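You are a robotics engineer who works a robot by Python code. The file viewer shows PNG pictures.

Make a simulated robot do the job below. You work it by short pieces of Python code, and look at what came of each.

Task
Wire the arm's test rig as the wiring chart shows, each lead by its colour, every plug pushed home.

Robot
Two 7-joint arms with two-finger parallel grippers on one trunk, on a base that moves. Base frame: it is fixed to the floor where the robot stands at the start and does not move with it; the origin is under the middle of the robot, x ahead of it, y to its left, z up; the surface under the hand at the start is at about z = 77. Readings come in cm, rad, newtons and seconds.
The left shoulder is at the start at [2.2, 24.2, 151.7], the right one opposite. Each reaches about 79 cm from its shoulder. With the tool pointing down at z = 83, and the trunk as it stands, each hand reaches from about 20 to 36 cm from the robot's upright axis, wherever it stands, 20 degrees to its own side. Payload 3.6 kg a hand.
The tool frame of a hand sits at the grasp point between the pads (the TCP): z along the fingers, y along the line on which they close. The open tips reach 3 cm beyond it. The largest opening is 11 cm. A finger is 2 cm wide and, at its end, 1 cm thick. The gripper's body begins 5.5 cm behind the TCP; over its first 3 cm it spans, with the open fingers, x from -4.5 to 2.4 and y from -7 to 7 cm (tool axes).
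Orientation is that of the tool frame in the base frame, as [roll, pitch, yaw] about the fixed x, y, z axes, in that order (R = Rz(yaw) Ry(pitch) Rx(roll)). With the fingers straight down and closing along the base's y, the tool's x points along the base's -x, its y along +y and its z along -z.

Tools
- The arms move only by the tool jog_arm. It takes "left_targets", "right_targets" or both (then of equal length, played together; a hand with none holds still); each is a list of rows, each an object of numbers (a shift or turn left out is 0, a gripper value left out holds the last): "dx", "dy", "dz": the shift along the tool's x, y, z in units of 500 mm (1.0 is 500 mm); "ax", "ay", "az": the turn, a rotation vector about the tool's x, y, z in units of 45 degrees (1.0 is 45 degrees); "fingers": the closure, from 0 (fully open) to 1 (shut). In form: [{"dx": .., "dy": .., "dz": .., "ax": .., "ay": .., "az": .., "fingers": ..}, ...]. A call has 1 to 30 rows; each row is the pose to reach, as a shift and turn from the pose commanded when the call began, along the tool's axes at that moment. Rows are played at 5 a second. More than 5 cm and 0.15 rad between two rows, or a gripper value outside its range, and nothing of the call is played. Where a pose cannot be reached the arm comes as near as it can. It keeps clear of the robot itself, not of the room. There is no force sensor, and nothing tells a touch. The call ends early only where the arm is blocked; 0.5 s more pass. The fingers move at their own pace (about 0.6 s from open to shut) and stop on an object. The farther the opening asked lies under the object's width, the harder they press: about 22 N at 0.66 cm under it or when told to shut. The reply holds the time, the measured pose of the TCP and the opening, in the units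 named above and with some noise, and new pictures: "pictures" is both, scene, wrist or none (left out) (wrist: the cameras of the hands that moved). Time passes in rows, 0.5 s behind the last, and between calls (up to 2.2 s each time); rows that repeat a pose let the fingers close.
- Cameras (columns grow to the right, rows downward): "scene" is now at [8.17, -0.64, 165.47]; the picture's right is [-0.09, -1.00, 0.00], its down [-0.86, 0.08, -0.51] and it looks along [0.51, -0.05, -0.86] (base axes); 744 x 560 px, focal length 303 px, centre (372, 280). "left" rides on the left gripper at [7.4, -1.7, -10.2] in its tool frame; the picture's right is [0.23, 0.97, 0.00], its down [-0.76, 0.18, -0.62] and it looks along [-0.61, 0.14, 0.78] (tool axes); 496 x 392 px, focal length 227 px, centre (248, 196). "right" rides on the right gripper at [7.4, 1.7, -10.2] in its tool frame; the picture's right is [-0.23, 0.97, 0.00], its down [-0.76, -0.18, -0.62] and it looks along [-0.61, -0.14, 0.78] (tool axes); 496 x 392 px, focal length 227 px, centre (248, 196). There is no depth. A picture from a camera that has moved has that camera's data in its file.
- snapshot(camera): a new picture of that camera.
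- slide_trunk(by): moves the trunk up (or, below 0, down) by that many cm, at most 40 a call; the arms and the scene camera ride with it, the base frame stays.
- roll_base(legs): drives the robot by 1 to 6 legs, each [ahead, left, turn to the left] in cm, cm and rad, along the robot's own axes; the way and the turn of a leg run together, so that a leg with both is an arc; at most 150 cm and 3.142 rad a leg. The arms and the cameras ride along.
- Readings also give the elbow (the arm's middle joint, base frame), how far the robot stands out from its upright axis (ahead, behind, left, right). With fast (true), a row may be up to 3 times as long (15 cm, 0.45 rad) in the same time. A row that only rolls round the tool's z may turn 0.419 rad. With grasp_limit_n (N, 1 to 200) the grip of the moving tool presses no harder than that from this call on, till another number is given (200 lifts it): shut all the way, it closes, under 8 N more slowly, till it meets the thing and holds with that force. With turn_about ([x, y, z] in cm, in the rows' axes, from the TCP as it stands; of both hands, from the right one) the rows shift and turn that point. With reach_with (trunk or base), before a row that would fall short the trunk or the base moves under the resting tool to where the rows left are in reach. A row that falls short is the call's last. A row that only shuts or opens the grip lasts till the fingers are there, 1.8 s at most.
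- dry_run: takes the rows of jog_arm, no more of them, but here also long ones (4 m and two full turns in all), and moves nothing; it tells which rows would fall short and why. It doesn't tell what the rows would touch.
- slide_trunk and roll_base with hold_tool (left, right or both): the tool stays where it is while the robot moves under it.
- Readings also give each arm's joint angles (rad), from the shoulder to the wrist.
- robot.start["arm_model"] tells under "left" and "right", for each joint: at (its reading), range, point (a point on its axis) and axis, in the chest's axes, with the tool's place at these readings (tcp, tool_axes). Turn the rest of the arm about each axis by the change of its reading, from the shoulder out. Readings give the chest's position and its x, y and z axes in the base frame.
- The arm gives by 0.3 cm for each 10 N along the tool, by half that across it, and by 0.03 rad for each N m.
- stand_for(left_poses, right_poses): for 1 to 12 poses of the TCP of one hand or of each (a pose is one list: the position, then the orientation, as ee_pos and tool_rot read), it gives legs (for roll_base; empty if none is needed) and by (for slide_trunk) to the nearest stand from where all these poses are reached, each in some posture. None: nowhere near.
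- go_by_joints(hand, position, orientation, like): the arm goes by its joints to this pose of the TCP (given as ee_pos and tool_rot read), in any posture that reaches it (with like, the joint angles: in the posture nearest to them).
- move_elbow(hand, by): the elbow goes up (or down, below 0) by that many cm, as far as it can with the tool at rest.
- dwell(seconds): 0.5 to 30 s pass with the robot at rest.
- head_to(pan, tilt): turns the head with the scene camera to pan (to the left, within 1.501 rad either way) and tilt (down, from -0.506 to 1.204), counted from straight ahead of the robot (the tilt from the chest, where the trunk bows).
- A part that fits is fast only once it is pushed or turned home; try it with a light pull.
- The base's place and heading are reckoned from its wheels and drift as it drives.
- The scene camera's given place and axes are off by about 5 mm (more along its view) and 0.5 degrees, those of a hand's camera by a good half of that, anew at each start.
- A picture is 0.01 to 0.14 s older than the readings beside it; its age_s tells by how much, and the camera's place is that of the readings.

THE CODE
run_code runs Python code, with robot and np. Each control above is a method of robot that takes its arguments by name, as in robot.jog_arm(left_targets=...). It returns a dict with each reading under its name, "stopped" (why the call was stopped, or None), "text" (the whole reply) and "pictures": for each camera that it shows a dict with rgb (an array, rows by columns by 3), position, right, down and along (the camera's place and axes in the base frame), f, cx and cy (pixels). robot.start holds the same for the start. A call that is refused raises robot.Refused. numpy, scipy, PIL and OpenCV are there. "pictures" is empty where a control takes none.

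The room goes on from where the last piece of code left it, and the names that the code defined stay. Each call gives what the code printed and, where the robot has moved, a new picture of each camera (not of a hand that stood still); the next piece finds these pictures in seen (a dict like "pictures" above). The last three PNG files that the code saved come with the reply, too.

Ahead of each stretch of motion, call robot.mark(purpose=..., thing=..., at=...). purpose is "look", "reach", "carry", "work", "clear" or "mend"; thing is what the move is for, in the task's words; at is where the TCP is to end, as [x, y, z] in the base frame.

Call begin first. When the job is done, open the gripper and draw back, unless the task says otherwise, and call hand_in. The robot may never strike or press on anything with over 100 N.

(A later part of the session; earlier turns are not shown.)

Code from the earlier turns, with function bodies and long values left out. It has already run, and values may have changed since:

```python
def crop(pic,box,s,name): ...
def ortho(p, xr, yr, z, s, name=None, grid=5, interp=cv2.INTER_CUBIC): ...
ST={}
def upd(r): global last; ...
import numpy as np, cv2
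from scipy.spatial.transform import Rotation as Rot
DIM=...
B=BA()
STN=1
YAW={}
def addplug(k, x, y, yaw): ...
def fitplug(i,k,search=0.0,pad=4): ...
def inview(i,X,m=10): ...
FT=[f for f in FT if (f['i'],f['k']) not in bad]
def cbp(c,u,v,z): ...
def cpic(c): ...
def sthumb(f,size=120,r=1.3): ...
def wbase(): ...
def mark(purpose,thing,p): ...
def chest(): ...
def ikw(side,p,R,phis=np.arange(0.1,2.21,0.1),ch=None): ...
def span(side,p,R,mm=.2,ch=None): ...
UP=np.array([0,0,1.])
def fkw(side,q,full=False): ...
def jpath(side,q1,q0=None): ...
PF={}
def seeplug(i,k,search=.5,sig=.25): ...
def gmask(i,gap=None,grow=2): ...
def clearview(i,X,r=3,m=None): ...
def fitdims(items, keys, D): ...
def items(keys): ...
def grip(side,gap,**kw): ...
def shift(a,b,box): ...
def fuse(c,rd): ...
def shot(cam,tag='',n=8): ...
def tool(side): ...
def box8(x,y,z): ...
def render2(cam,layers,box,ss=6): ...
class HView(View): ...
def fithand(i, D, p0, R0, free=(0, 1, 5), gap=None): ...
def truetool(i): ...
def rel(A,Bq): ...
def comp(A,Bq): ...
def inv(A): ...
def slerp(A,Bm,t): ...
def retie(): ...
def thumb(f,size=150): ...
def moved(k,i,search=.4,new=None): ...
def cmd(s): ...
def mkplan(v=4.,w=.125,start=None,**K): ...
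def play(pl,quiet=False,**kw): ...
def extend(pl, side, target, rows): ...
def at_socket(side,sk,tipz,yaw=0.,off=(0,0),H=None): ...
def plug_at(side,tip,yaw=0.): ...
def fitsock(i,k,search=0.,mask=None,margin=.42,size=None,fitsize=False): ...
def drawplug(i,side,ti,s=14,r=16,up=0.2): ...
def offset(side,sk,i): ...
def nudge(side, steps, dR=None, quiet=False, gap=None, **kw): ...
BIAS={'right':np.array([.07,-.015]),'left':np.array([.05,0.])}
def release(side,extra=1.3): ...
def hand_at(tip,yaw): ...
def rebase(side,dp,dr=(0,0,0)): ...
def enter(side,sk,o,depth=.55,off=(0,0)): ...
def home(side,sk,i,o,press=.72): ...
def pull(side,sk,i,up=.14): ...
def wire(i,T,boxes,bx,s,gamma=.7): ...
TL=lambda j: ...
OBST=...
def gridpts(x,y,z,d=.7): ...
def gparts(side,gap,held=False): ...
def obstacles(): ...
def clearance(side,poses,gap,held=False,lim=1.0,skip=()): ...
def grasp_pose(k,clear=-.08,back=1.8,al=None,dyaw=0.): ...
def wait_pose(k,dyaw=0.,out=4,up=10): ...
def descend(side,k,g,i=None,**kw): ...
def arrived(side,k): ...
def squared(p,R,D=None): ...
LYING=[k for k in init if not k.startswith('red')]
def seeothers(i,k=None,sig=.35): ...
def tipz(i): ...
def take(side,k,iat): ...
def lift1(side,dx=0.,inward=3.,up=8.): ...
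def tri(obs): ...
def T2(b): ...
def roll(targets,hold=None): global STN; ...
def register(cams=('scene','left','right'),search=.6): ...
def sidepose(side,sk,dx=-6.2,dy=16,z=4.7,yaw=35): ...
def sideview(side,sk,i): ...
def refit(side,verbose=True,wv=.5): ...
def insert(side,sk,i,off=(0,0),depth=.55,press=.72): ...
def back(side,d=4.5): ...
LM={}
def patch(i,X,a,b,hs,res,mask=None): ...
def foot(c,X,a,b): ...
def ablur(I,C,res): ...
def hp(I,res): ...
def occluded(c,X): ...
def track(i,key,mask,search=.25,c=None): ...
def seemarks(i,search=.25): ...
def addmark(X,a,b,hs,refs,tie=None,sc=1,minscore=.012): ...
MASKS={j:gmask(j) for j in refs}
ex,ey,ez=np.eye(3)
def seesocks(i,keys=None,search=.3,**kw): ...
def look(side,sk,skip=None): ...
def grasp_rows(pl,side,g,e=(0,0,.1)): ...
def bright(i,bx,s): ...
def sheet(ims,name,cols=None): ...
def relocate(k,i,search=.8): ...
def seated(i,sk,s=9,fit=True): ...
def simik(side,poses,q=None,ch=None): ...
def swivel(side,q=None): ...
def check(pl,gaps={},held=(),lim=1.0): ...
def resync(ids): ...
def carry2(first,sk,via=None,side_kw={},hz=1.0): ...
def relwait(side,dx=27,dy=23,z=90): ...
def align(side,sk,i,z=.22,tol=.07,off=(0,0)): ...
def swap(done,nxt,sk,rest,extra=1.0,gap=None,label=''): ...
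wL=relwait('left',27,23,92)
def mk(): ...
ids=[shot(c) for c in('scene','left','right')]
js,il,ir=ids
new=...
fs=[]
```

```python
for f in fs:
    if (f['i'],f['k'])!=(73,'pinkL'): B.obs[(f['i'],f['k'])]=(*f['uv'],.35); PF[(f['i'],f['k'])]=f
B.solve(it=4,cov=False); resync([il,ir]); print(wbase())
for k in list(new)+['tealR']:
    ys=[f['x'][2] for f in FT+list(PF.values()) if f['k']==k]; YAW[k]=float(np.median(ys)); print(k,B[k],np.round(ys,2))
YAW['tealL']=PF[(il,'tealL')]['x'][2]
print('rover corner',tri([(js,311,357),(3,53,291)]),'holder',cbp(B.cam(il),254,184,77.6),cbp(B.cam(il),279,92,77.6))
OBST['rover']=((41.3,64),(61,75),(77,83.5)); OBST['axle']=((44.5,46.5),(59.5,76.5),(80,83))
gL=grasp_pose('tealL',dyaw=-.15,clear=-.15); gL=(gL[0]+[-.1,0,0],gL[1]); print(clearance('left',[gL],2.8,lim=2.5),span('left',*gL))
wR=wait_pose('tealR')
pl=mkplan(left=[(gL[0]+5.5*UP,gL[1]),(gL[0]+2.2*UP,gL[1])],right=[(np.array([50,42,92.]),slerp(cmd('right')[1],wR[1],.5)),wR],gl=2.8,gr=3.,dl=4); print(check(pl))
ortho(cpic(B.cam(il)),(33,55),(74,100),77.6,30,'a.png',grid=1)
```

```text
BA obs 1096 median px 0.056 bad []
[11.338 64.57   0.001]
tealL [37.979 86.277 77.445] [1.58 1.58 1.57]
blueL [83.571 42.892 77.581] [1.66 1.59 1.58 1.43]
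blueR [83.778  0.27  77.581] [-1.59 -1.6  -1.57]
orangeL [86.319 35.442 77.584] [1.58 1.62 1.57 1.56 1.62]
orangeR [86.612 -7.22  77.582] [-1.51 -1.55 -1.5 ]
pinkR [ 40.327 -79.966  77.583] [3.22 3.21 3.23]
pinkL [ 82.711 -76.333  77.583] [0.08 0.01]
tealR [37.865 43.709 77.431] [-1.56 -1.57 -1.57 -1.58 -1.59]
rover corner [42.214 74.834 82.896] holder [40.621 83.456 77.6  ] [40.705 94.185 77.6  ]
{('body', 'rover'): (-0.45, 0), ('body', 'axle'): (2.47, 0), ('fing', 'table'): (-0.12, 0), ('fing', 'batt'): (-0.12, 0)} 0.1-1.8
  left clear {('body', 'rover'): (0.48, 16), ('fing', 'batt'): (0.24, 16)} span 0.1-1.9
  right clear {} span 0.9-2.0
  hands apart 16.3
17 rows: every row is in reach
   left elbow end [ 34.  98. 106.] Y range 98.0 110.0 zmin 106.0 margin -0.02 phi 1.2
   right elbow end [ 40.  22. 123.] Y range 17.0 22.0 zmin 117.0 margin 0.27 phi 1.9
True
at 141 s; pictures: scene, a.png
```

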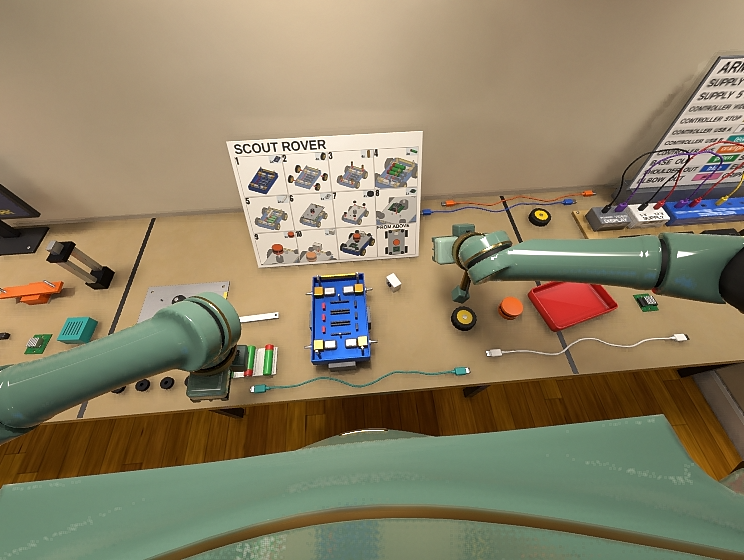

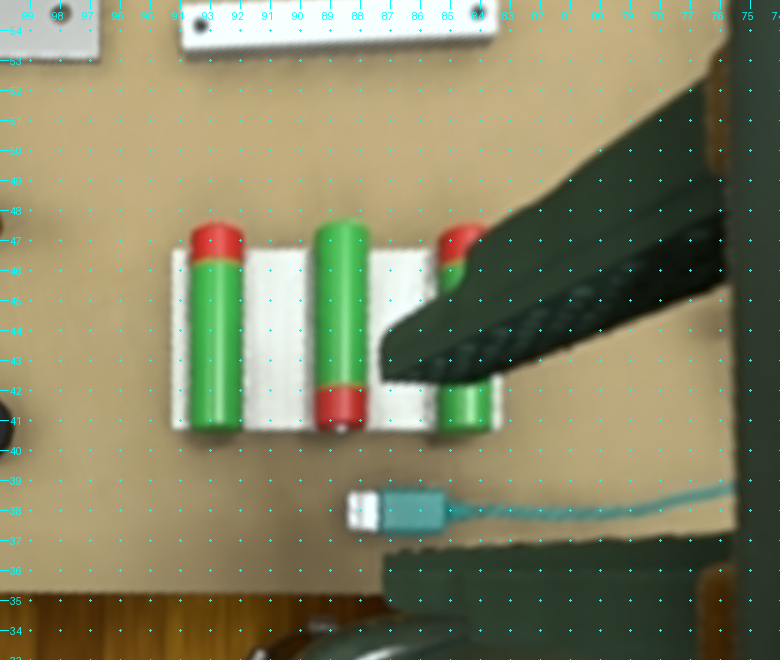

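```python
OBST['rover']=((42,64),(61,75),(77,83.2)); OBST['rstand']=((40.5,43),(65,71.5),(77,80)); OBST['batt']=((40.6,47.5),(83.3,94.3),(77,78.85))
gL=grasp_pose('tealL',dyaw=-.22,clear=-.15); print(clearance('left',[gL],2.6,lim=2.),span('left',*gL))
pl=mkplan(left=[(gL[0]+5.5*UP,gL[1]),(gL[0]+2.2*UP,gL[1])],right=[(np.array([50,42,92.]),slerp(cmd('right')[1],wR[1],.5)),wR],gl=2.65,gr=3.,dl=4); assert check(pl)
mark('reach','teal lead, left plug',gL[0]); play(pl)
il=shot('left'); ir=shot('right'); f=seeplug(il,'tealL',.4); f2=seeplug(ir,'tealR',.4); seeothers(ir,'tealR'); B.solve(it=3,cov=False); print(truetool(il)[0]-cmd('left')[0])
d,e=fitdims(items([(il,'tealL'),(ir,'tealR'),(15,'whiteR'),(74,'whiteR')]),['L','W','T','nl','nw','r','rd'],DIM['usb']); print({k:float(v) for k,v in d.items()},e)
sheet([thumb(f,400),thumb(f2,400)],'a.png')
```

```text
{('body', 'rover'): (0.84, 0), ('fing', 'table'): (-0.12, 0), ('fing', 'batt'): (0.15, 0)} 0.1-1.8
  left clear {('fing', 'batt'): (0.4, 16), ('body', 'rover'): (0.91, 16)} span 0.1-1.8
  right clear {} span 0.9-2.0
  hands apart 16.6
17 rows: every row is in reach
   left elbow end [ 33.  98. 105.] Y range 98.0 110.0 zmin 105.0 margin -0.05 phi 1.17
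   right elbow end [ 40.  22. 123.] Y range 17.0 22.0 zmin 117.0 margin 0.27 phi 1.9
left at [37.53 84.08 81.97] err [-0.01 -0.2   0.03] [ 0.001  0.003 -0.002] gap 2.71 q [ 0.95  0.32 -2.04  1.75  1.72 -2.52  1.  ] elb [ 38.  96. 109.] t 145.1
right at [37.85 41.74 89.88] err [-0.01 -0.02  0.07] [ 0.006 -0.003 -0.003] gap 2.98 q [ 1.43  0.73 -2.22  2.26  1.42 -1.63  0.66] elb [ 40.  22. 123.] t 145.1
103 tealL fit-pred [-0.01 -0.05] yaw 1.613 e 11.2
104 tealR fit-pred [-0.03  0.12] yaw -1.584 e 6.5
BA obs 1099 median px 0.056 bad []
[-0.013 -0.171  0.038]
{'L': 2.277, 'W': 1.564, 'T': 0.567, 'nl': 0.754, 'nw': 1.265, 'r': 0.2, 'rd': 0.751} 7.404236016744544
at 145 s; pictures: scene, right, left, a.png
```

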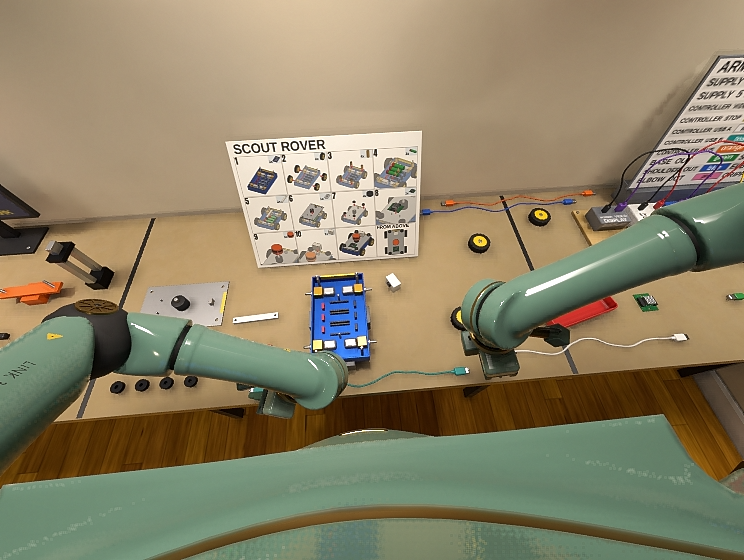

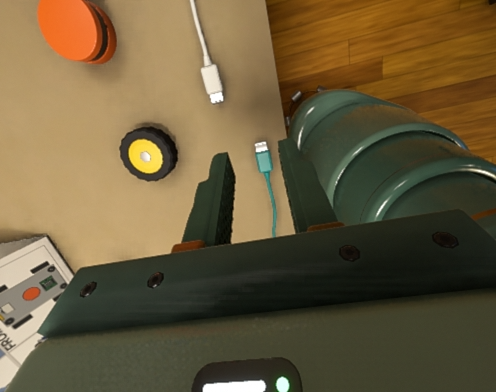

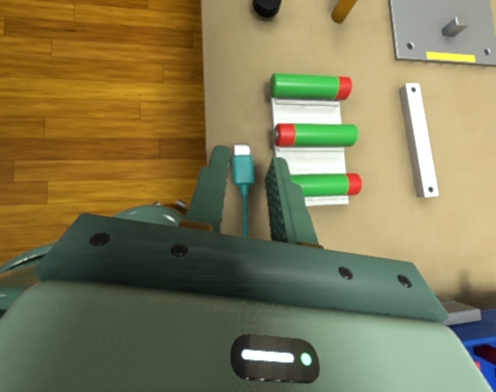

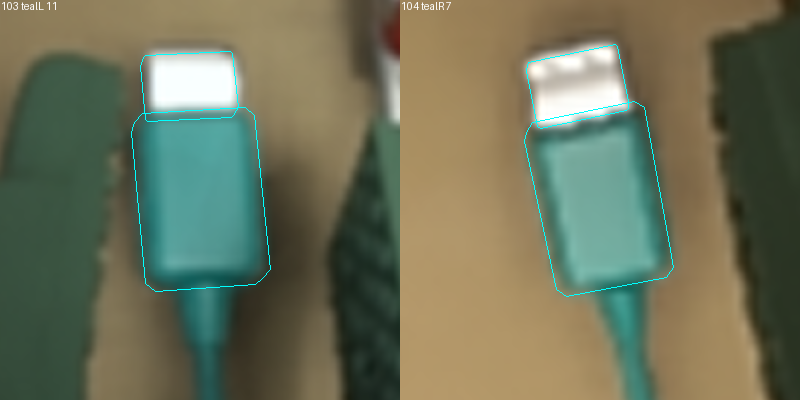

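```python
DIM['usb'].update(L=2.28,W=1.56,T=.75,nl=.82,nw=1.2,r=.2,rd=.72); retie()
YAW['tealL']=1.58; gL=grasp_pose('tealL',dyaw=-.22,clear=-.15,back=1.7)
iat=descend('left','tealL',gL,il); im=take('left','tealL',iat); assert 1.3<ST['left_finger_gap']<1.8
YAW['tealR']=f2['x'][2]; gR=grasp_pose('tealR',clear=-.15,back=1.7)
pl=mkplan(left=lift1('left',3,2.5,9),right=[(gR[0]+5*UP,gR[1]),(gR[0]+2*UP,gR[1])],dr=4,v=3.)
assert check(pl,held=('left',))
mark('reach','teal lead, right plug',gR[0]); play(pl)
ir=shot('right'); seeothers(ir,'tealR'); B.solve(it=3,cov=False); f=fitplug(ir,'tealR',.8); print(f['x'],B['tealR'],YAW['tealR'],f['e'])
il=shot('left'); sheet([im,drawplug(il,'left',il,7,32,-.6),thumb(f,400)],'a.png')
```

```text
105 tealL fit-pred [-0.03  0.05] yaw 1.6 e 10.2
tip over table -0.066 true-cmd [ 0.05 -0.2   0.09] plug in tool [ 0.56 -0.37  3.9 ]
left gap 1.52 t 146.7
left tealL tipz -0.066 -0.025 fit [0.164 0.043 0.012] e 7.2 y -0.018 skew -0.012 depth -2.393 axial 3.474
  left clear {('body', 'rover'): (0.84, 0), ('fing', 'table'): (0.58, 0), ('fing', 'batt'): (0.73, 0), ('plug', 'table'): (0.58, 0)} span 0.1-1.9
  right clear {} span 1.4-1.9
  hands apart 8.0
12 rows: every row is in reach
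   left elbow end [ 35. 106. 112.] Y range 96.0 106.0 zmin 108.0 margin 0.31 phi 1.37
   right elbow end [ 44.  39. 115.] Y range 22.0 39.0 zmin 115.0 margin 0.19 phi 1.97
left at [40.54 81.96 88.88] err [-0.04  0.01  0.18] [-0.     0.003 -0.004] gap 1.52 q [ 0.94  0.66 -1.76  2.21  1.2  -2.13  1.49] elb [ 36. 106. 112.] t 149.5
right at [37.87 45.83 81.83] err [-0.03  0.09  0.08] [ 0.001 -0.001 -0.001] gap 2.98 q [ 1.14  0.2  -2.23  1.66  1.84 -2.14  0.99] elb [ 42.  37. 113.] t 149.5
BA obs 1101 median px 0.057 bad []
[37.853 43.916 -1.605] [37.869 43.76  77.431] -1.5838087020624871 5.945996190468789
at 150 s; pictures: scene, right, left, a.png
```

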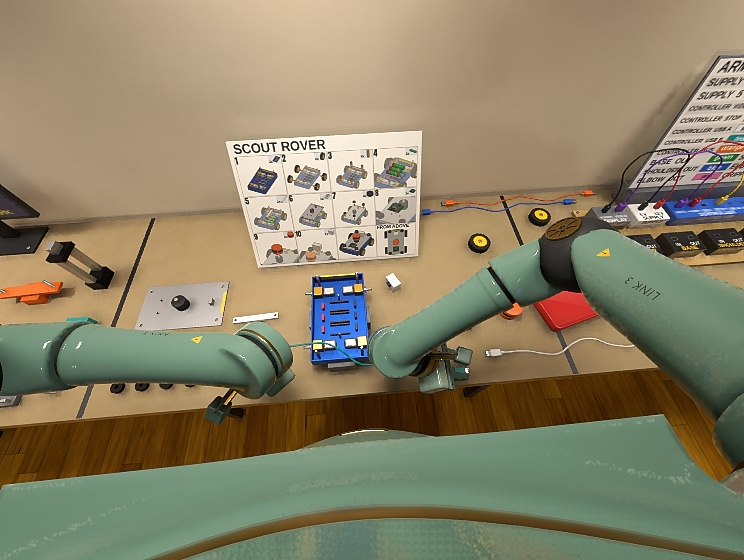

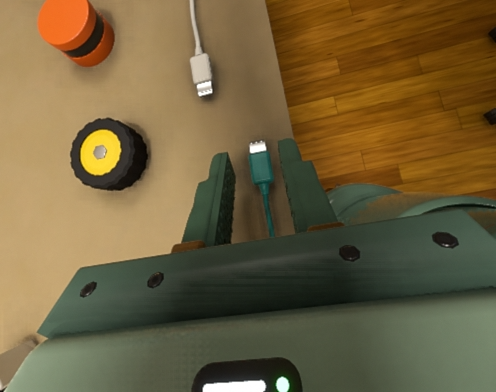

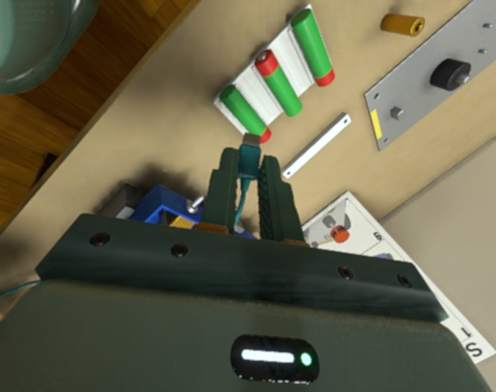

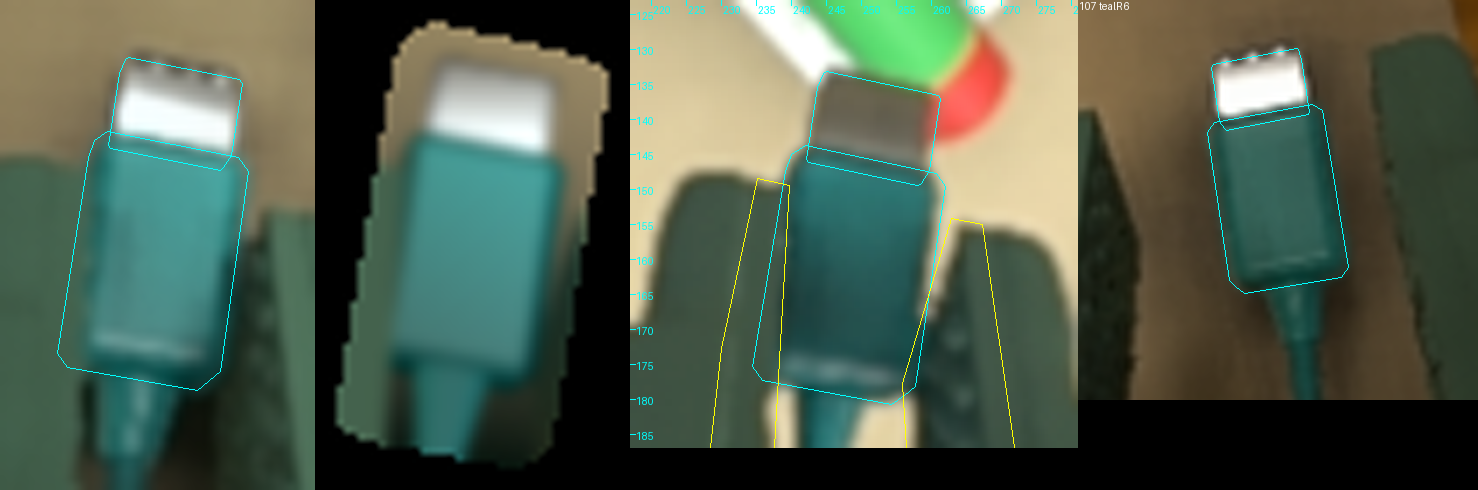

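```python
DIM['usb'].update(W=1.5); k=relocate('tealR',ir,.3); gR=grasp_pose(k,clear=-.17,back=1.7)
iat=descend('right',k,gR,ir); im=take('right',k,iat); assert 1.3<ST['right_finger_gap']<1.8; im.save('a.png')
b=wbase(); cL=plug_at('left',(b[0]+45,b[1]+9,89),np.radians(-20)); cR=plug_at('right',(b[0]+45,b[1]-17,89),0); c=cmd('right')
pl=mkplan(right=[(c[0]+[0,.2,3],c[1]),(c[0]+[5,1,11],slerp(c[1],cR[1],.45)),cR],left=[(cmd('left')[0]*.55+cL[0]*.45+[0,0,2.5],slerp(cmd('left')[1],cL[1],.45)),cL],dl=5)
print(check(pl,held=('left','right')))
NB=np.array([17,-38.]); c0,C0=chest(); ch=(c0+np.r_[NB-b[:2],0],C0)
for s,sk in(('left','C_UB'),('right','CAM')):
    P_=at_socket(s,sk,-.85); print(s,[(round(v[0],1),round(v[1],2),v[3].round(0).tolist()) for v in ikw(s,*P_,ch=ch)[::3]],clearance(s,[P_],1.5,True,2.5))
```

```text
109 tealR2 fit-pred [0.01 0.06] yaw -1.607 e 7.5
tip over table -0.085 true-cmd [0.07 0.15 0.09] plug in tool [0.56 0.02 3.86]
right gap 1.5 t 150.9
right tealR2 tipz -0.089 -0.102 fit [ 0.058 -0.006  0.01 ] e 6.2 y 0.006 skew -0.01 depth -2.368 axial 3.23
  left clear {} span 0.1-2.0
  right clear {('fing', 'table'): (0.79, 0), ('plug', 'table'): (0.84, 0)} span 0.1-2.0
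  hands apart 8.2
20 rows: every row is in reach
   left elbow end [ 34. 107. 112.] Y range 106.0 107.0 zmin 112.0 margin 0.27 phi 1.31
   right elbow end [ 36.  21. 116.] Y range 21.0 37.0 zmin 112.0 margin 0.32 phi 1.58
True
left [(np.float64(0.1), np.float64(0.05), [38.0, -26.0, 106.0]), (np.float64(0.4), np.float64(0.13), [40.0, -24.0, 106.0]), (np.float64(0.7), np.float64(0.19), [42.0, -23.0, 107.0]), (np.float64(1.0), np.float64(0.23), [44.0, -22.0, 109.0]), (np.float64(1.3), np.float64(0.23), [45.0, -22.0, 111.0]), (np.float64(1.6), np.float64(0.21), [47.0, -22.0, 113.0]), (np.float64(1.9), np.float64(0.16), [48.0, -23.0, 116.0]), (np.float64(2.2), np.float64(0.09), [48.0, -25.0, 118.0])] {('fing', 'boxC'): (0.64, 0), ('plug', 'boxC'): (-0.85, 0)}
right [(np.float64(0.1), np.float64(0.46), [30.0, -64.0, 100.0]), (np.float64(0.4), np.float64(0.65), [31.0, -69.0, 101.0]), (np.float64(0.7), np.float64(0.82), [33.0, -73.0, 103.0]), (np.float64(1.0), np.float64(0.96), [36.0, -76.0, 106.0]), (np.float64(1.3), np.float64(1.05), [39.0, -79.0, 109.0]), (np.float64(1.6), np.float64(0.95), [42.0, -79.0, 113.0]), (np.float64(1.9), np.float64(0.57), [46.0, -78.0, 117.0]), (np.float64(2.2), np.float64(0.24), [48.0, -76.0, 121.0])] {('body', 'stick'): (2.22, 0), ('fing', 'boxCA'): (0.4, 0), ('plug', 'boxCA'): (-0.85, 0)}
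at 151 s; pictures: scene, right, a.png
```

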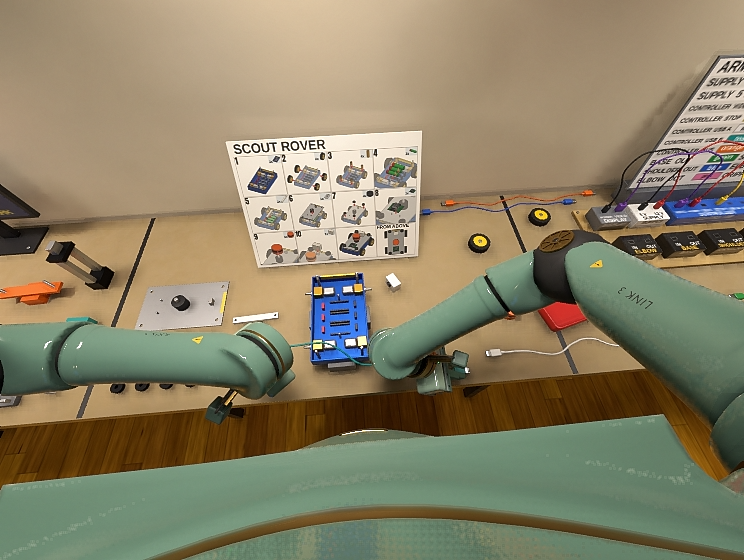

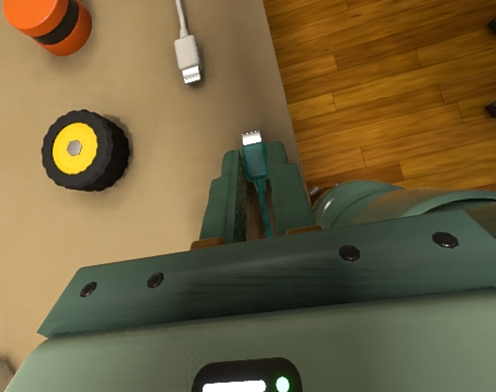

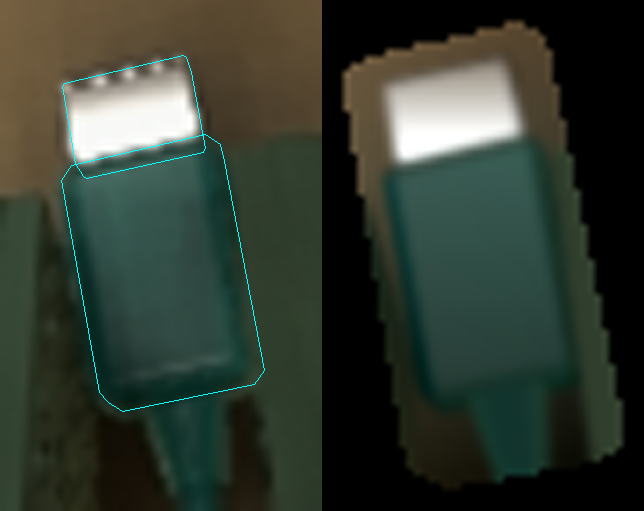

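```python
mark('carry','teal lead to CAMERA USB and CONTROLLER USB B',at_socket('right','CAM',1)[0]); play(pl)
print([(round(v[0],1),round(v[1],2),v[3].round(0).tolist()) for v in ikw('right',*cmd('right'))[:12:2]])
z0=ST['right_elbow'][2]; zt_=[v for v in ikw('right',*cmd('right')) if abs(v[0]-.5)<.01][0][3][2]
r=upd(robot.move_elbow(hand='right',by=float(zt_-z0))); print(r['text']); print(swivel('right'),tool('right')[0]-cmd('right')[0])
```

```text
left at [53.97 74.29 93.38] err [-0.17 -0.06  0.09] [ 0.    -0.001 -0.002] gap 1.51 q [ 0.86  0.69 -1.51  2.07  0.48 -1.34  1.62] elb [ 34. 106. 112.] t 155.5
right at [53.83 47.49 93.1 ] err [-0.2  -0.06  0.05] [ 0.    -0.004 -0.   ] gap 1.5 q [ 1.07  0.79 -1.8   2.13  0.52 -1.58  2.19] elb [ 36.  20. 116.] t 155.5
[(np.float64(0.1), np.float64(0.39), [14.0, 38.0, 98.0]), (np.float64(0.3), np.float64(0.39), [16.0, 34.0, 99.0]), (np.float64(0.5), np.float64(0.39), [19.0, 30.0, 100.0]), (np.float64(0.7), np.float64(0.39), [22.0, 26.0, 102.0]), (np.float64(0.9), np.float64(0.39), [25.0, 23.0, 105.0]), (np.float64(1.1), np.float64(0.39), [28.0, 21.0, 108.0])]
time: 157.5
left_ee_pos: [63.73, 65.73, 93.32]
left_tool_rot: [3.14, 0.776, 2.653]
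left_finger_gap: 1.51
left_joint angles: [0.86, 0.688, -1.51, 2.066, 0.483, -1.342, 1.62]
left_elbow: [48.53, 100.63, 111.4]
right_ee_pos: [59.88, 39.21, 92.98]
right_tool_rot: [-3.141, 0.787, 3.004]
right_finger_gap: 1.5
right_joint angles: [0.075, 0.421, -0.578, 2.126, 0.291, -1.518, 1.18]
right_elbow: [22.52, 25.91, 100.42]
trunk travel left (down, up): [-41.1, 35.3]
robot x, y, heading: [20.15, 61.87, -0.135]
stands out: [45.9, 32.7, 47.9, 42.7]
chest position: [22.68, 61.68, 129.77]
chest axes: [[0.9891, -0.1307, -0.0671], [0.131, 0.9914, 0.0002], [0.0665, -0.009, 0.9977]]
head pan, tilt: [-0.091, 1.031]
0.5122751709763906 [-0.204 -0.04   0.04 ]
at 157 s; pictures: scene, right, left
```

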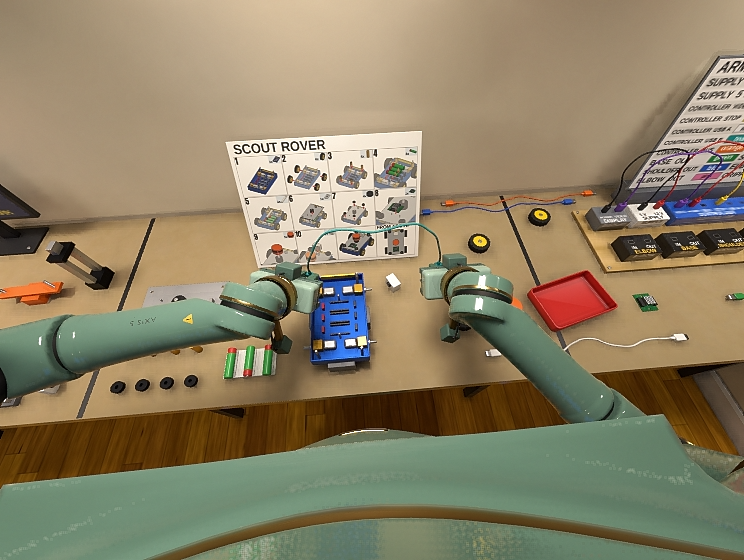

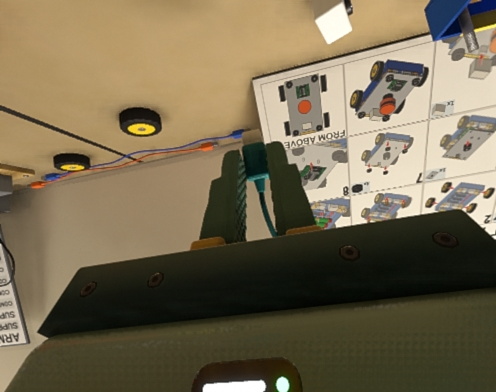

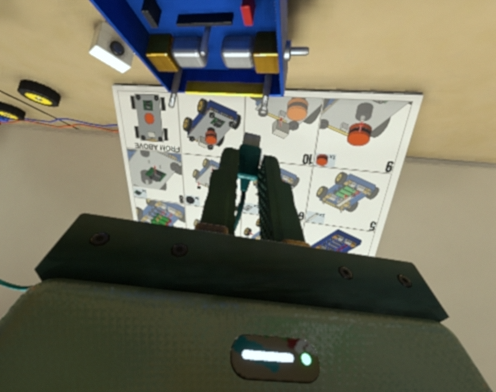

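```python
def coarse(keys,search=1.6,emax=9):
    j=shot('scene'); out=[]
    for k in keys:
        if not inview(j,B[k],15): continue
        f=fitplug(j,k,search); u,v=f['uv'].astype(int); col=B.im[j]['rgb'][v,u]; out.append(f)
        print(k,(f['x'][:2]-B[k][:2]).round(2),round(f['x'][2]-YAW[k],2),f['e'].round(1),col)
    return j,out
roll([(10.5,50,0),(10.5,-8,0),(*NB,0)]); print(ST['stands out'])
j,out=coarse(['greenL','greenR','whiteR','pinkR','blueL','orangeL']); sheet([thumb(f,200) for f in out],'a.png')
```

```text
legs [[-0.91, -14.55, -0.0], [-0.0, -58.0, 0.0], [6.5, -30.0, 0.0]] base [ 17.477 -37.406  -0.002] t 164.6
[45.8, 30.9, 47.9, 42.8]
greenL [0.03 0.29] 0.0 5.5 [ 67 108  66]
greenR [-2.06  1.6 ] -0.63 8.0 [42 38 18]
whiteR [0.23 0.38] -0.03 5.5 [197 185 171]
pinkR [-2.95  0.71] 0.39 1.7 [76 98 85]
blueL [ 0.87 -0.1 ] -0.03 6.2 [ 61  90 161]
orangeL [ 0.79 -0.11] -0.02 7.4 [243 119  54]
at 165 s; pictures: scene, right, left, a.png
```

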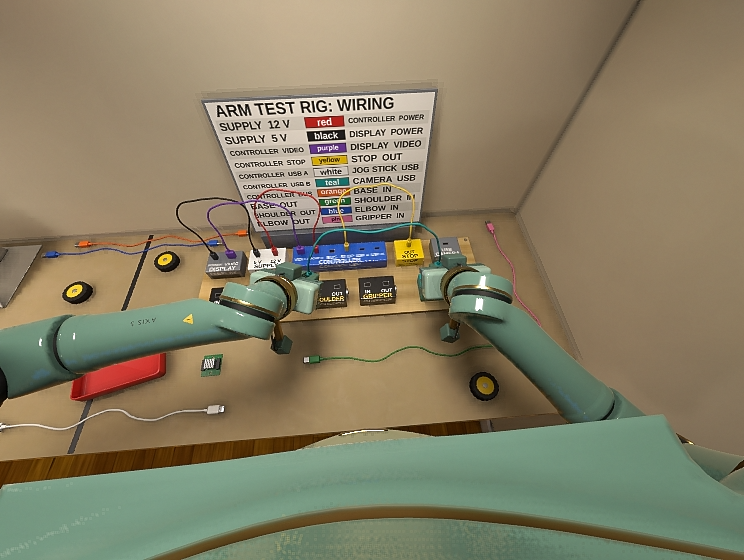

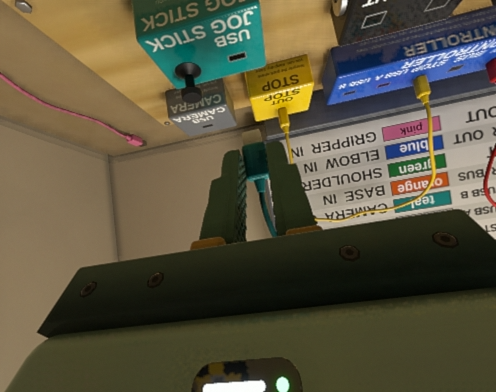

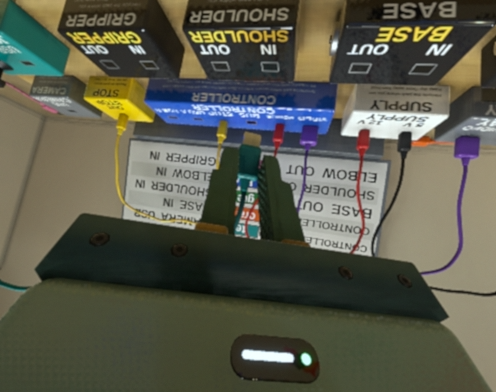

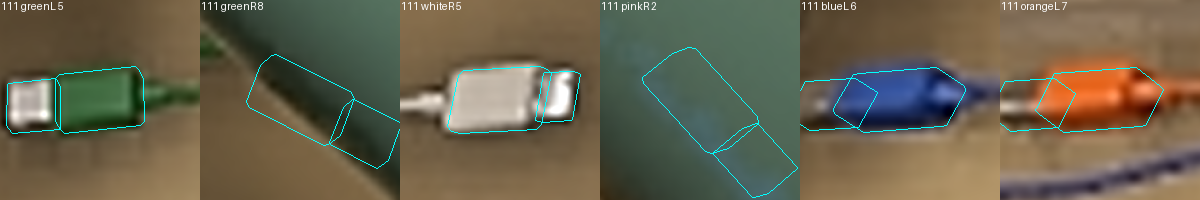

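```python
for f in out:
    if f['k'] in('greenL','whiteR','blueL','orangeL'): B.obs[(j,f['k'])]=(*f['uv'],.35)
B.solve(it=4,cov=False); ids=register(('left','right'),.4); resync(ids); refit('left'); refit('right')
hov=at_socket('right','CAM',.9,off=BIAS['right']); wL=plug_at('left',*sidepose('left','CAM',dy=17.5))
pl=mkplan(right=[(hov[0]+[-6,0,4.5],hov[1]),(hov[0]+[-.3,0,1.4],hov[1]),hov],left=[wL],v=3.); print(check(pl,held=('left','right'),lim=2))
crop(B.im[6],(290,70,510,215),7,'a.png')
```

```text
BA obs 1109 median px 0.057 bad []
st [-0.446 -0.434  0.149] [0.057 0.069 0.001] base [ 17.636 -38.125   0.01 ] [(112, 31, np.float64(0.07)), (113, 23, np.float64(0.06))]
left tealL tipz -0.07 -0.027 fit [0.167 0.041 0.014] e 6.8 y -0.016 skew -0.014 depth -2.391 axial 3.472
right tealR2 tipz -0.09 -0.103 fit [ 0.057 -0.005  0.011] e 6.2 y 0.005 skew -0.011 depth -2.37 axial 3.231
  left clear {} span 0.1-2.2
  right clear {('plug', 'boxCA'): (0.89, 7)} span 0.1-2.2
  hands apart 10.3
8 rows: every row is in reach
   left elbow end [ 47.  -8. 112.] Y range -8.0 3.0 zmin 111.0 margin 0.47 phi 1.32
   right elbow end [ 34. -74. 103.] Y range -76.0 -74.0 zmin 101.0 margin 0.41 phi 0.72
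True
at 165 s; pictures: scene, a.png
```

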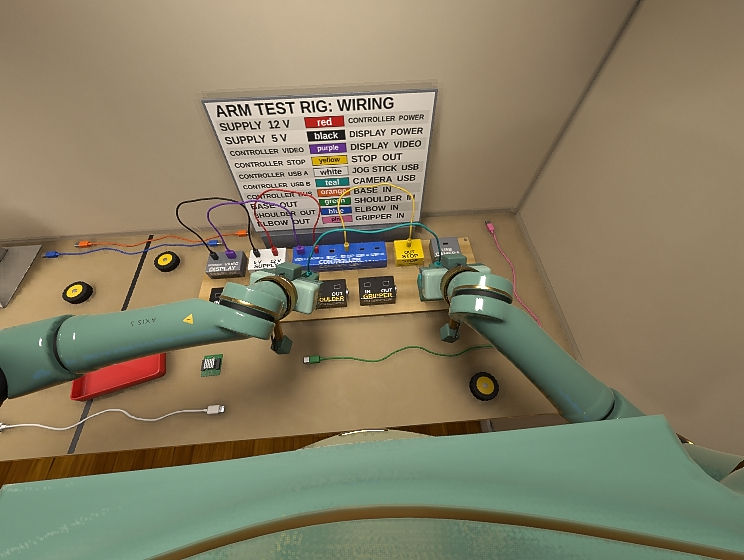

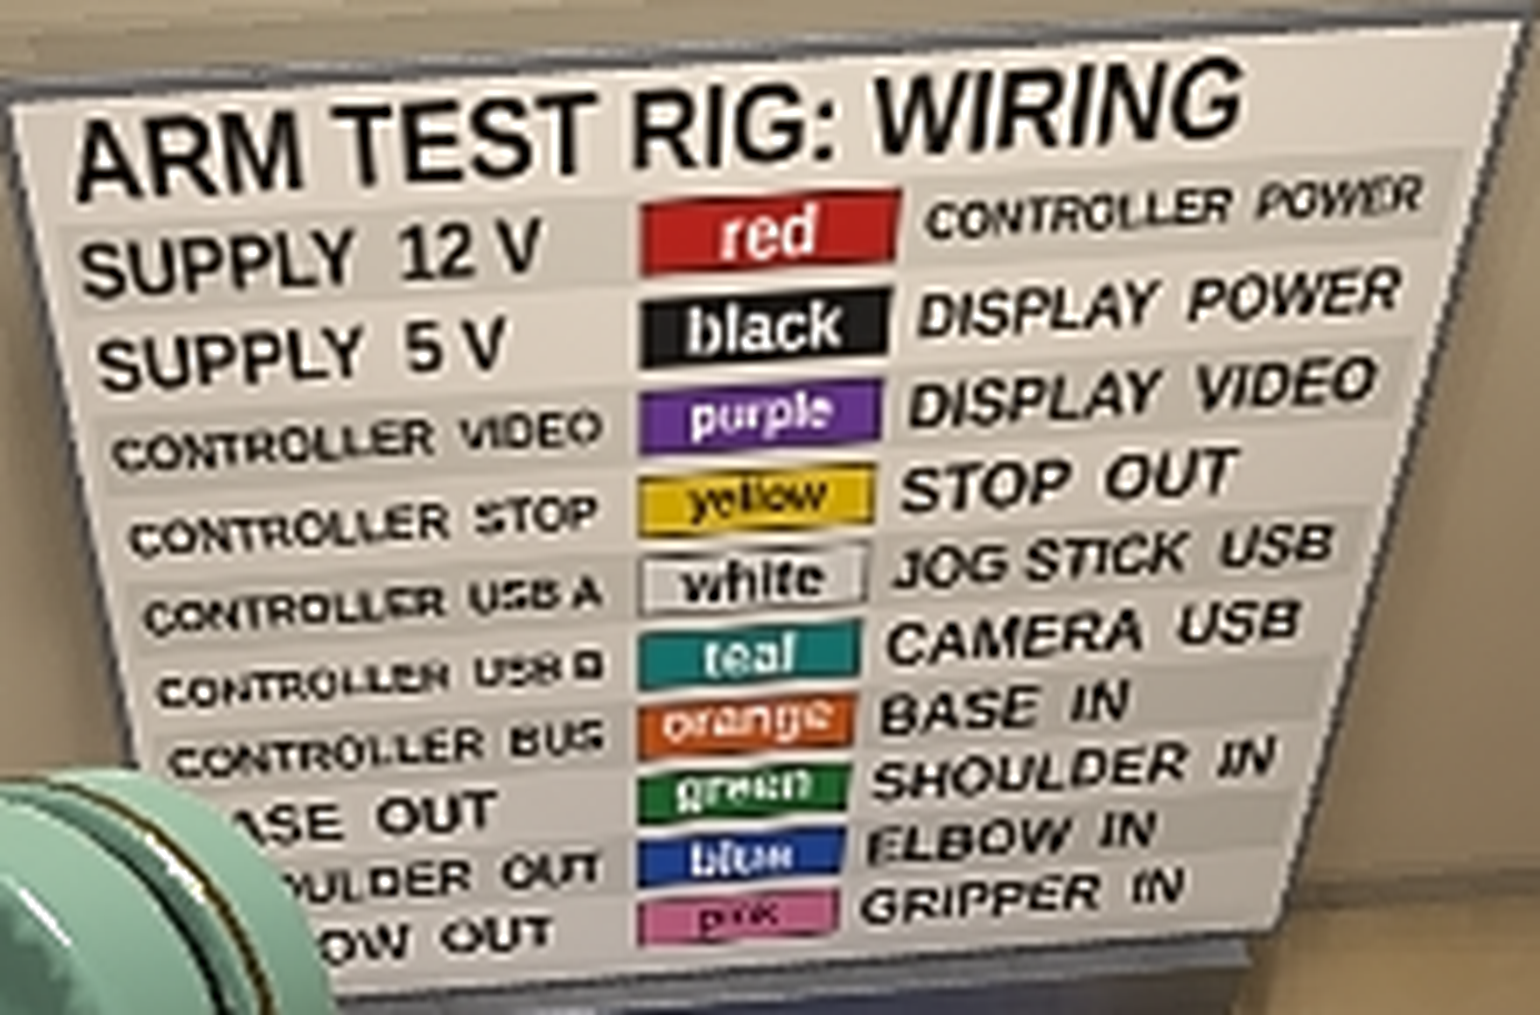

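```python
mark('carry','teal lead to CAMERA USB',hov[0]); play(pl); print(ST['stands out'])
i,o,R=look('right','CAM',skip=()); j=sideview('right','CAM',i)
```

```text
left at [ 66.87 -42.24  90.91] err [-0.06  0.05  0.05] [0.003 0.001 0.004] gap 1.51 q [ 1.01  0.27 -1.59  1.54  0.58 -1.    1.29] elb [ 47.  -8. 112.] t 167.2
right at [ 72.69 -61.15  86.79] err [-0.11  0.   -0.03] [ 0.001 -0.    -0.003] gap 1.5 q [ 0.36  0.44 -0.58  1.54  0.35 -1.06  0.96] elb [ 33. -74. 103.] t 167.2
[57.4, 30.9, 35.5, 43.7]
114 tip-socket [-0.074  0.077  0.835] axis [0.    0.001] yaw -0.003 n 0 3 res [0.06 0.19] cmd-true [ 0.132 -0.058  0.063]
side n 22 px per cm in X [6.  3.1] now [-0.063  0.082  0.828]
at 167 s; pictures: scene, right, left, a.png
```

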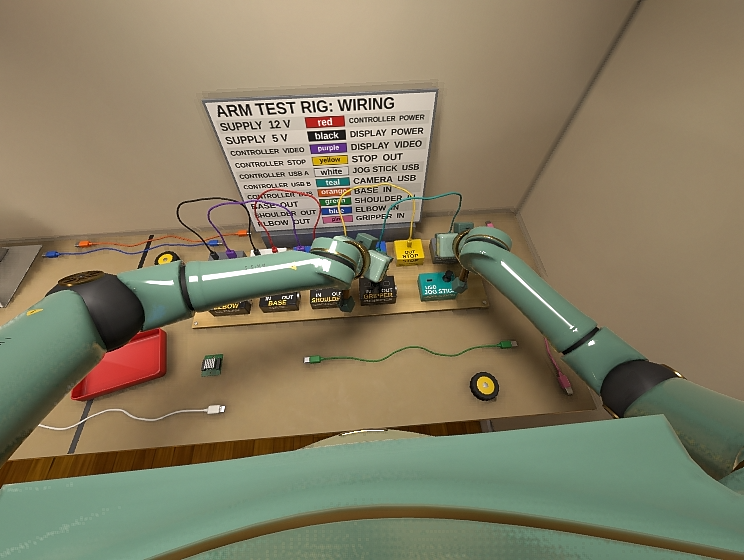

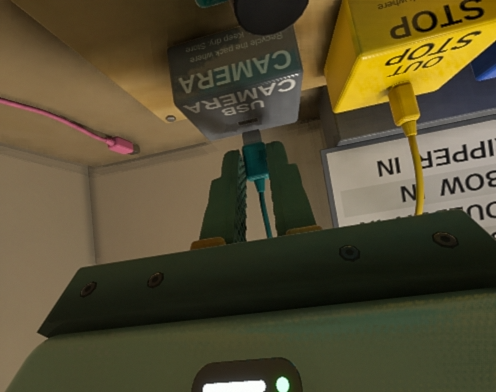

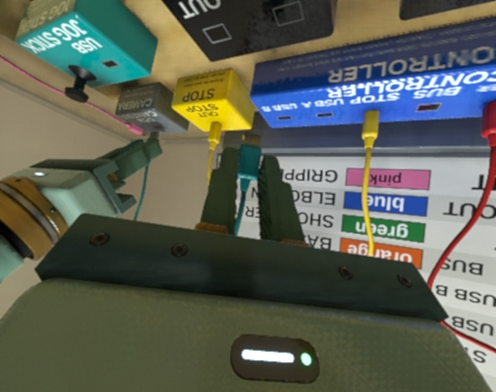

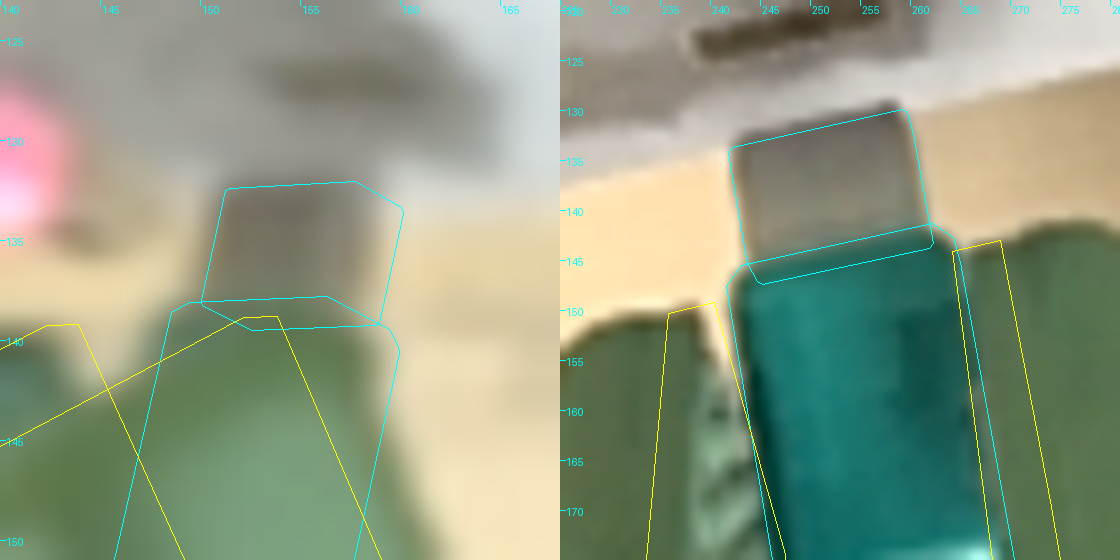

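```python
def moremarks(boxes,refs,step=1.6):
    n0=len(LM); MASKS.update({j:gmask(j) for j in refs})
    for n_ in boxes:
        (x0,x1),(y0,y1),_=OBST[n_]; bk=x0>70
        for y in np.arange(y0+1.3,y1-1.2,step):
            addmark((x0+1.15,y,B['zb'][0]),ex,ey,(.65,.8),refs,(2,'zb'))
            addmark((x0+2.2,y,B['zb'][0]),ex,ey,(.6,.8),refs,(2,'zb'))
            addmark((B['xb' if bk else 'xf'][0],y,80.85),ez,ey,(.6,.8),refs,(0,'xb' if bk else 'xf'),minscore=.008)
    return list(LM)[n0:]
def trackall(keys,ims):
    out=[]
    for j in ims:
        m=gmask(j); c=B.cam(j); n=0
        for key in keys:
            if LM[key]['ref']==j: continue
            t=track(j,key,m,.3,c)
            if t is not None: B.obs[(j,key)]=(*t[0],.2 if t[1]>.95 else .3); n+=1
        out.append((j,n))
    return out
ks=moremarks(['boxCA','boxST','boxJ'],[82,112,75,85]); print(len(ks),trackall(ks,[82,84,85,87,90,96,112,113,114,115,75,76,37,39,83,46,16]))
f=fitsock(114,'CAM',.2,gmask(114),margin=.25); print(f['e'],f['co'],f['x']-B['CAM'][:2]); B.obs[(114,'CAM')]=(*f['uv'],.2)
f2=fitsock(115,'CAM',.2,gmask(115),margin=.3); print(f2['e'],f2['co'],f2['x']-B['CAM'][:2]); B.obs[(115,'CAM')]=(*f2['uv'],.3)
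B.solve(it=4); refit('right'); print(offset('right','CAM',114)[0],B.sd(('im',114)),len([k for k in B.obs if k[0]==114]),B.e[(114,'CAM')],B.e[(115,'CAM')])
sheet([sthumb(f,400),drawplug(115,'right',114,20,14)],'a.png')
```

```text
24 [(82, 11), (84, 15), (85, 10), (87, 16), (90, 11), (96, 13), (112, 3), (113, 16), (114, 11), (115, 7), (75, 10), (76, 3), (37, 8), (39, 1), (83, 4), (46, 6), (16, 1)]
5.298892480864195 -30.34311473777389 [0.009 0.003]
5.481402976611469 -30.433070927329567 [0.019 0.326]
BA obs 1360 median px 0.056 bad [((115, 'CAM'), [-1.9, 0.1])]
right tealR2 tipz -0.09 -0.102 fit [ 0.059 -0.006  0.01 ] e 6.1 y 0.006 skew -0.01 depth -2.373 axial 3.237
[-0.066  0.083  0.836] [0.037 0.021 0.036 0.001 0.001 0.001] 15 [-0.06  -0.123] [-1.866  0.099]
at 167 s; pictures: a.png
```

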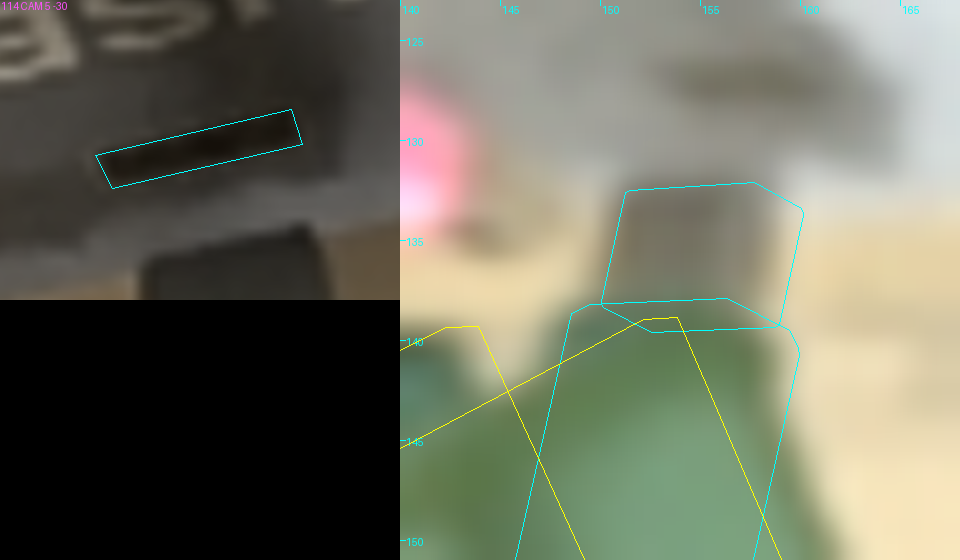

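```python
B.obs.pop((115,'CAM')); DIM['usb']['nl']=.86
mark('work','teal lead into CAMERA USB',at_socket('right','CAM',-.86)[0])
def align(side,sk,i,z=.22,off=(0,0)):
    o,R=offset(side,sk,i); d=np.r_[BIAS[side]+off-o[:2],min(z-o[2],0)]
    nudge(side,[d*[1,1,.6],d],quiet=True); i,o,R=look(side,sk); d=np.r_[BIAS[side]+off-o[:2],0]
    if np.abs(d).max()>.17: nudge(side,[d,d],quiet=True); i,o,R=look(side,sk)
    return i
def enter(side,sk,o,depth=.55,off=(0,0)):
    d=np.r_[BIAS[side]+off-o[:2],0]; tot=o[2]+depth; n=max(3,int(np.ceil(tot/.3))); steps=[d*.9] if np.abs(d).max()>.06 else []
    for t in np.arange(1,n+1)/n:
        dz=tot*t; steps.append(d+[.16*max(dz-o[2]-.1,0),0,-dz])
    nudge(side,steps,quiet=True); return look(side,sk)
off=np.array([.025,0.]); i=align('right','CAM',114,off=off)
i,o,ok=insert('right','CAM',i,off=off)
```

```text
116 tip-socket [ 0.005 -0.007  0.288] axis [0.001 0.   ] yaw -0.002 n 0 16 res [0.03 0.26] cmd-true [ 0.232 -0.072 -0.011]
117 tip-socket [ 0.13   0.028 -0.268] axis [0.006 0.   ] yaw -0.002 n 0 10 res [0.08 0.18] cmd-true [ 0.275 -0.106 -0.281]
118 tip-socket [ 0.143  0.004 -0.913] axis [ 0.007 -0.001] yaw -0.003 n 0 14 res [0.05 0.15] cmd-true [ 0.412 -0.1   -0.647]
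119 tip-socket [ 0.132  0.003 -0.909] axis [-0.01 -0.  ] yaw -0.002 n 0 13 res [0.04 0.12] cmd-true [ 0.147 -0.09   0.085]
HOME
at 171 s; pictures: scene, right, a.png
```

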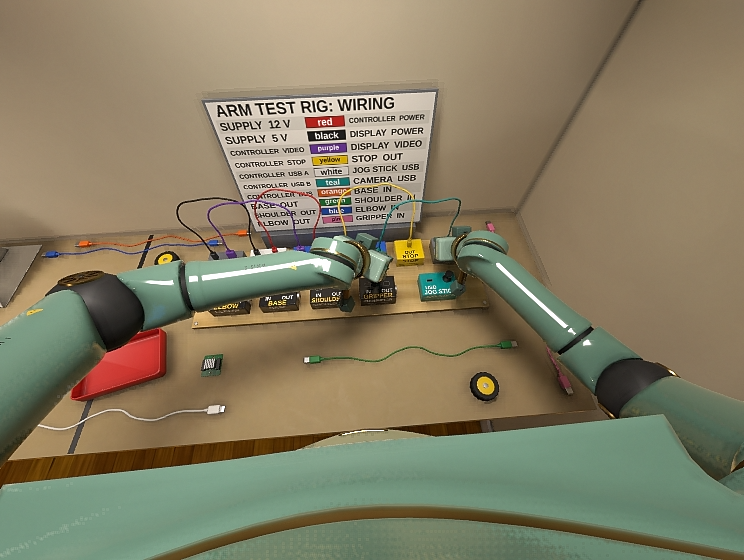

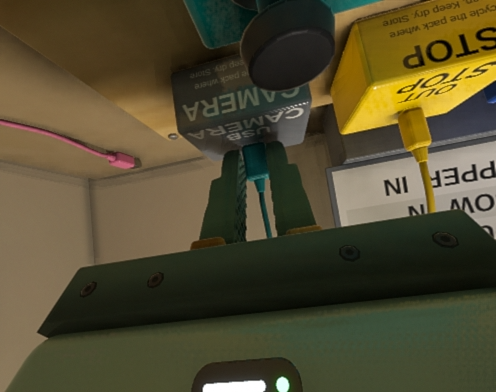

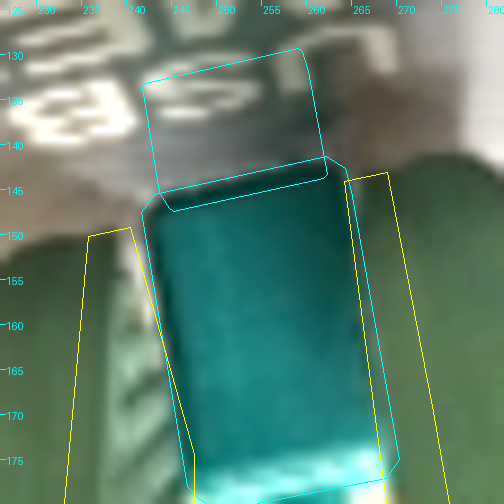

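```python
c=cmd('right')
i=swap('right','left','C_UB',[(c[0]+[-6,0,7],c[1])],1.2,3.,'teal lead to CONTROLLER USB B'); print(ST['stands out'])
j=sideview('left','C_UB',i)
```

```text
left clear {('plug', 'boxC'): (0.9, 12)} span 0.6-1.8
  right clear {('fing', 'boxCA'): (0.66, 0), ('fing', 'plugCAM'): (0.52, 0)} span 0.1-2.1
  hands apart 6.7
13 rows: every row is in reach
   left elbow end [ 45. -20. 110.] Y range -20.0 -8.0 zmin 109.0 margin 0.28 phi 1.06
   right elbow end [ 29. -77. 103.] Y range -77.0 -74.0 zmin 103.0 margin 0.59 phi 0.7
ELBOW NEAR WALL
Traceback (most recent call last):
  File "code93", line 3, in <module>
    i=swap('right','left','C_UB',[(c[0]+[-6,0,7],c[1])],1.2,3.,'teal lead to CONTROLLER USB B'); print(ST['stands out'])
  File "code76", line 16, in swap
    assert check(mk(),{done:Dof(HELD[done]['k'])['W']+extra},held=(nxt,))
           ~~~~~^^^^^^^^^^^^^^^^^^^^^^^^^^^^^^^^^^^^^^^^^^^^^^^^^^^^^^^^^
AssertionError
at 171 s; pictures: scene
```

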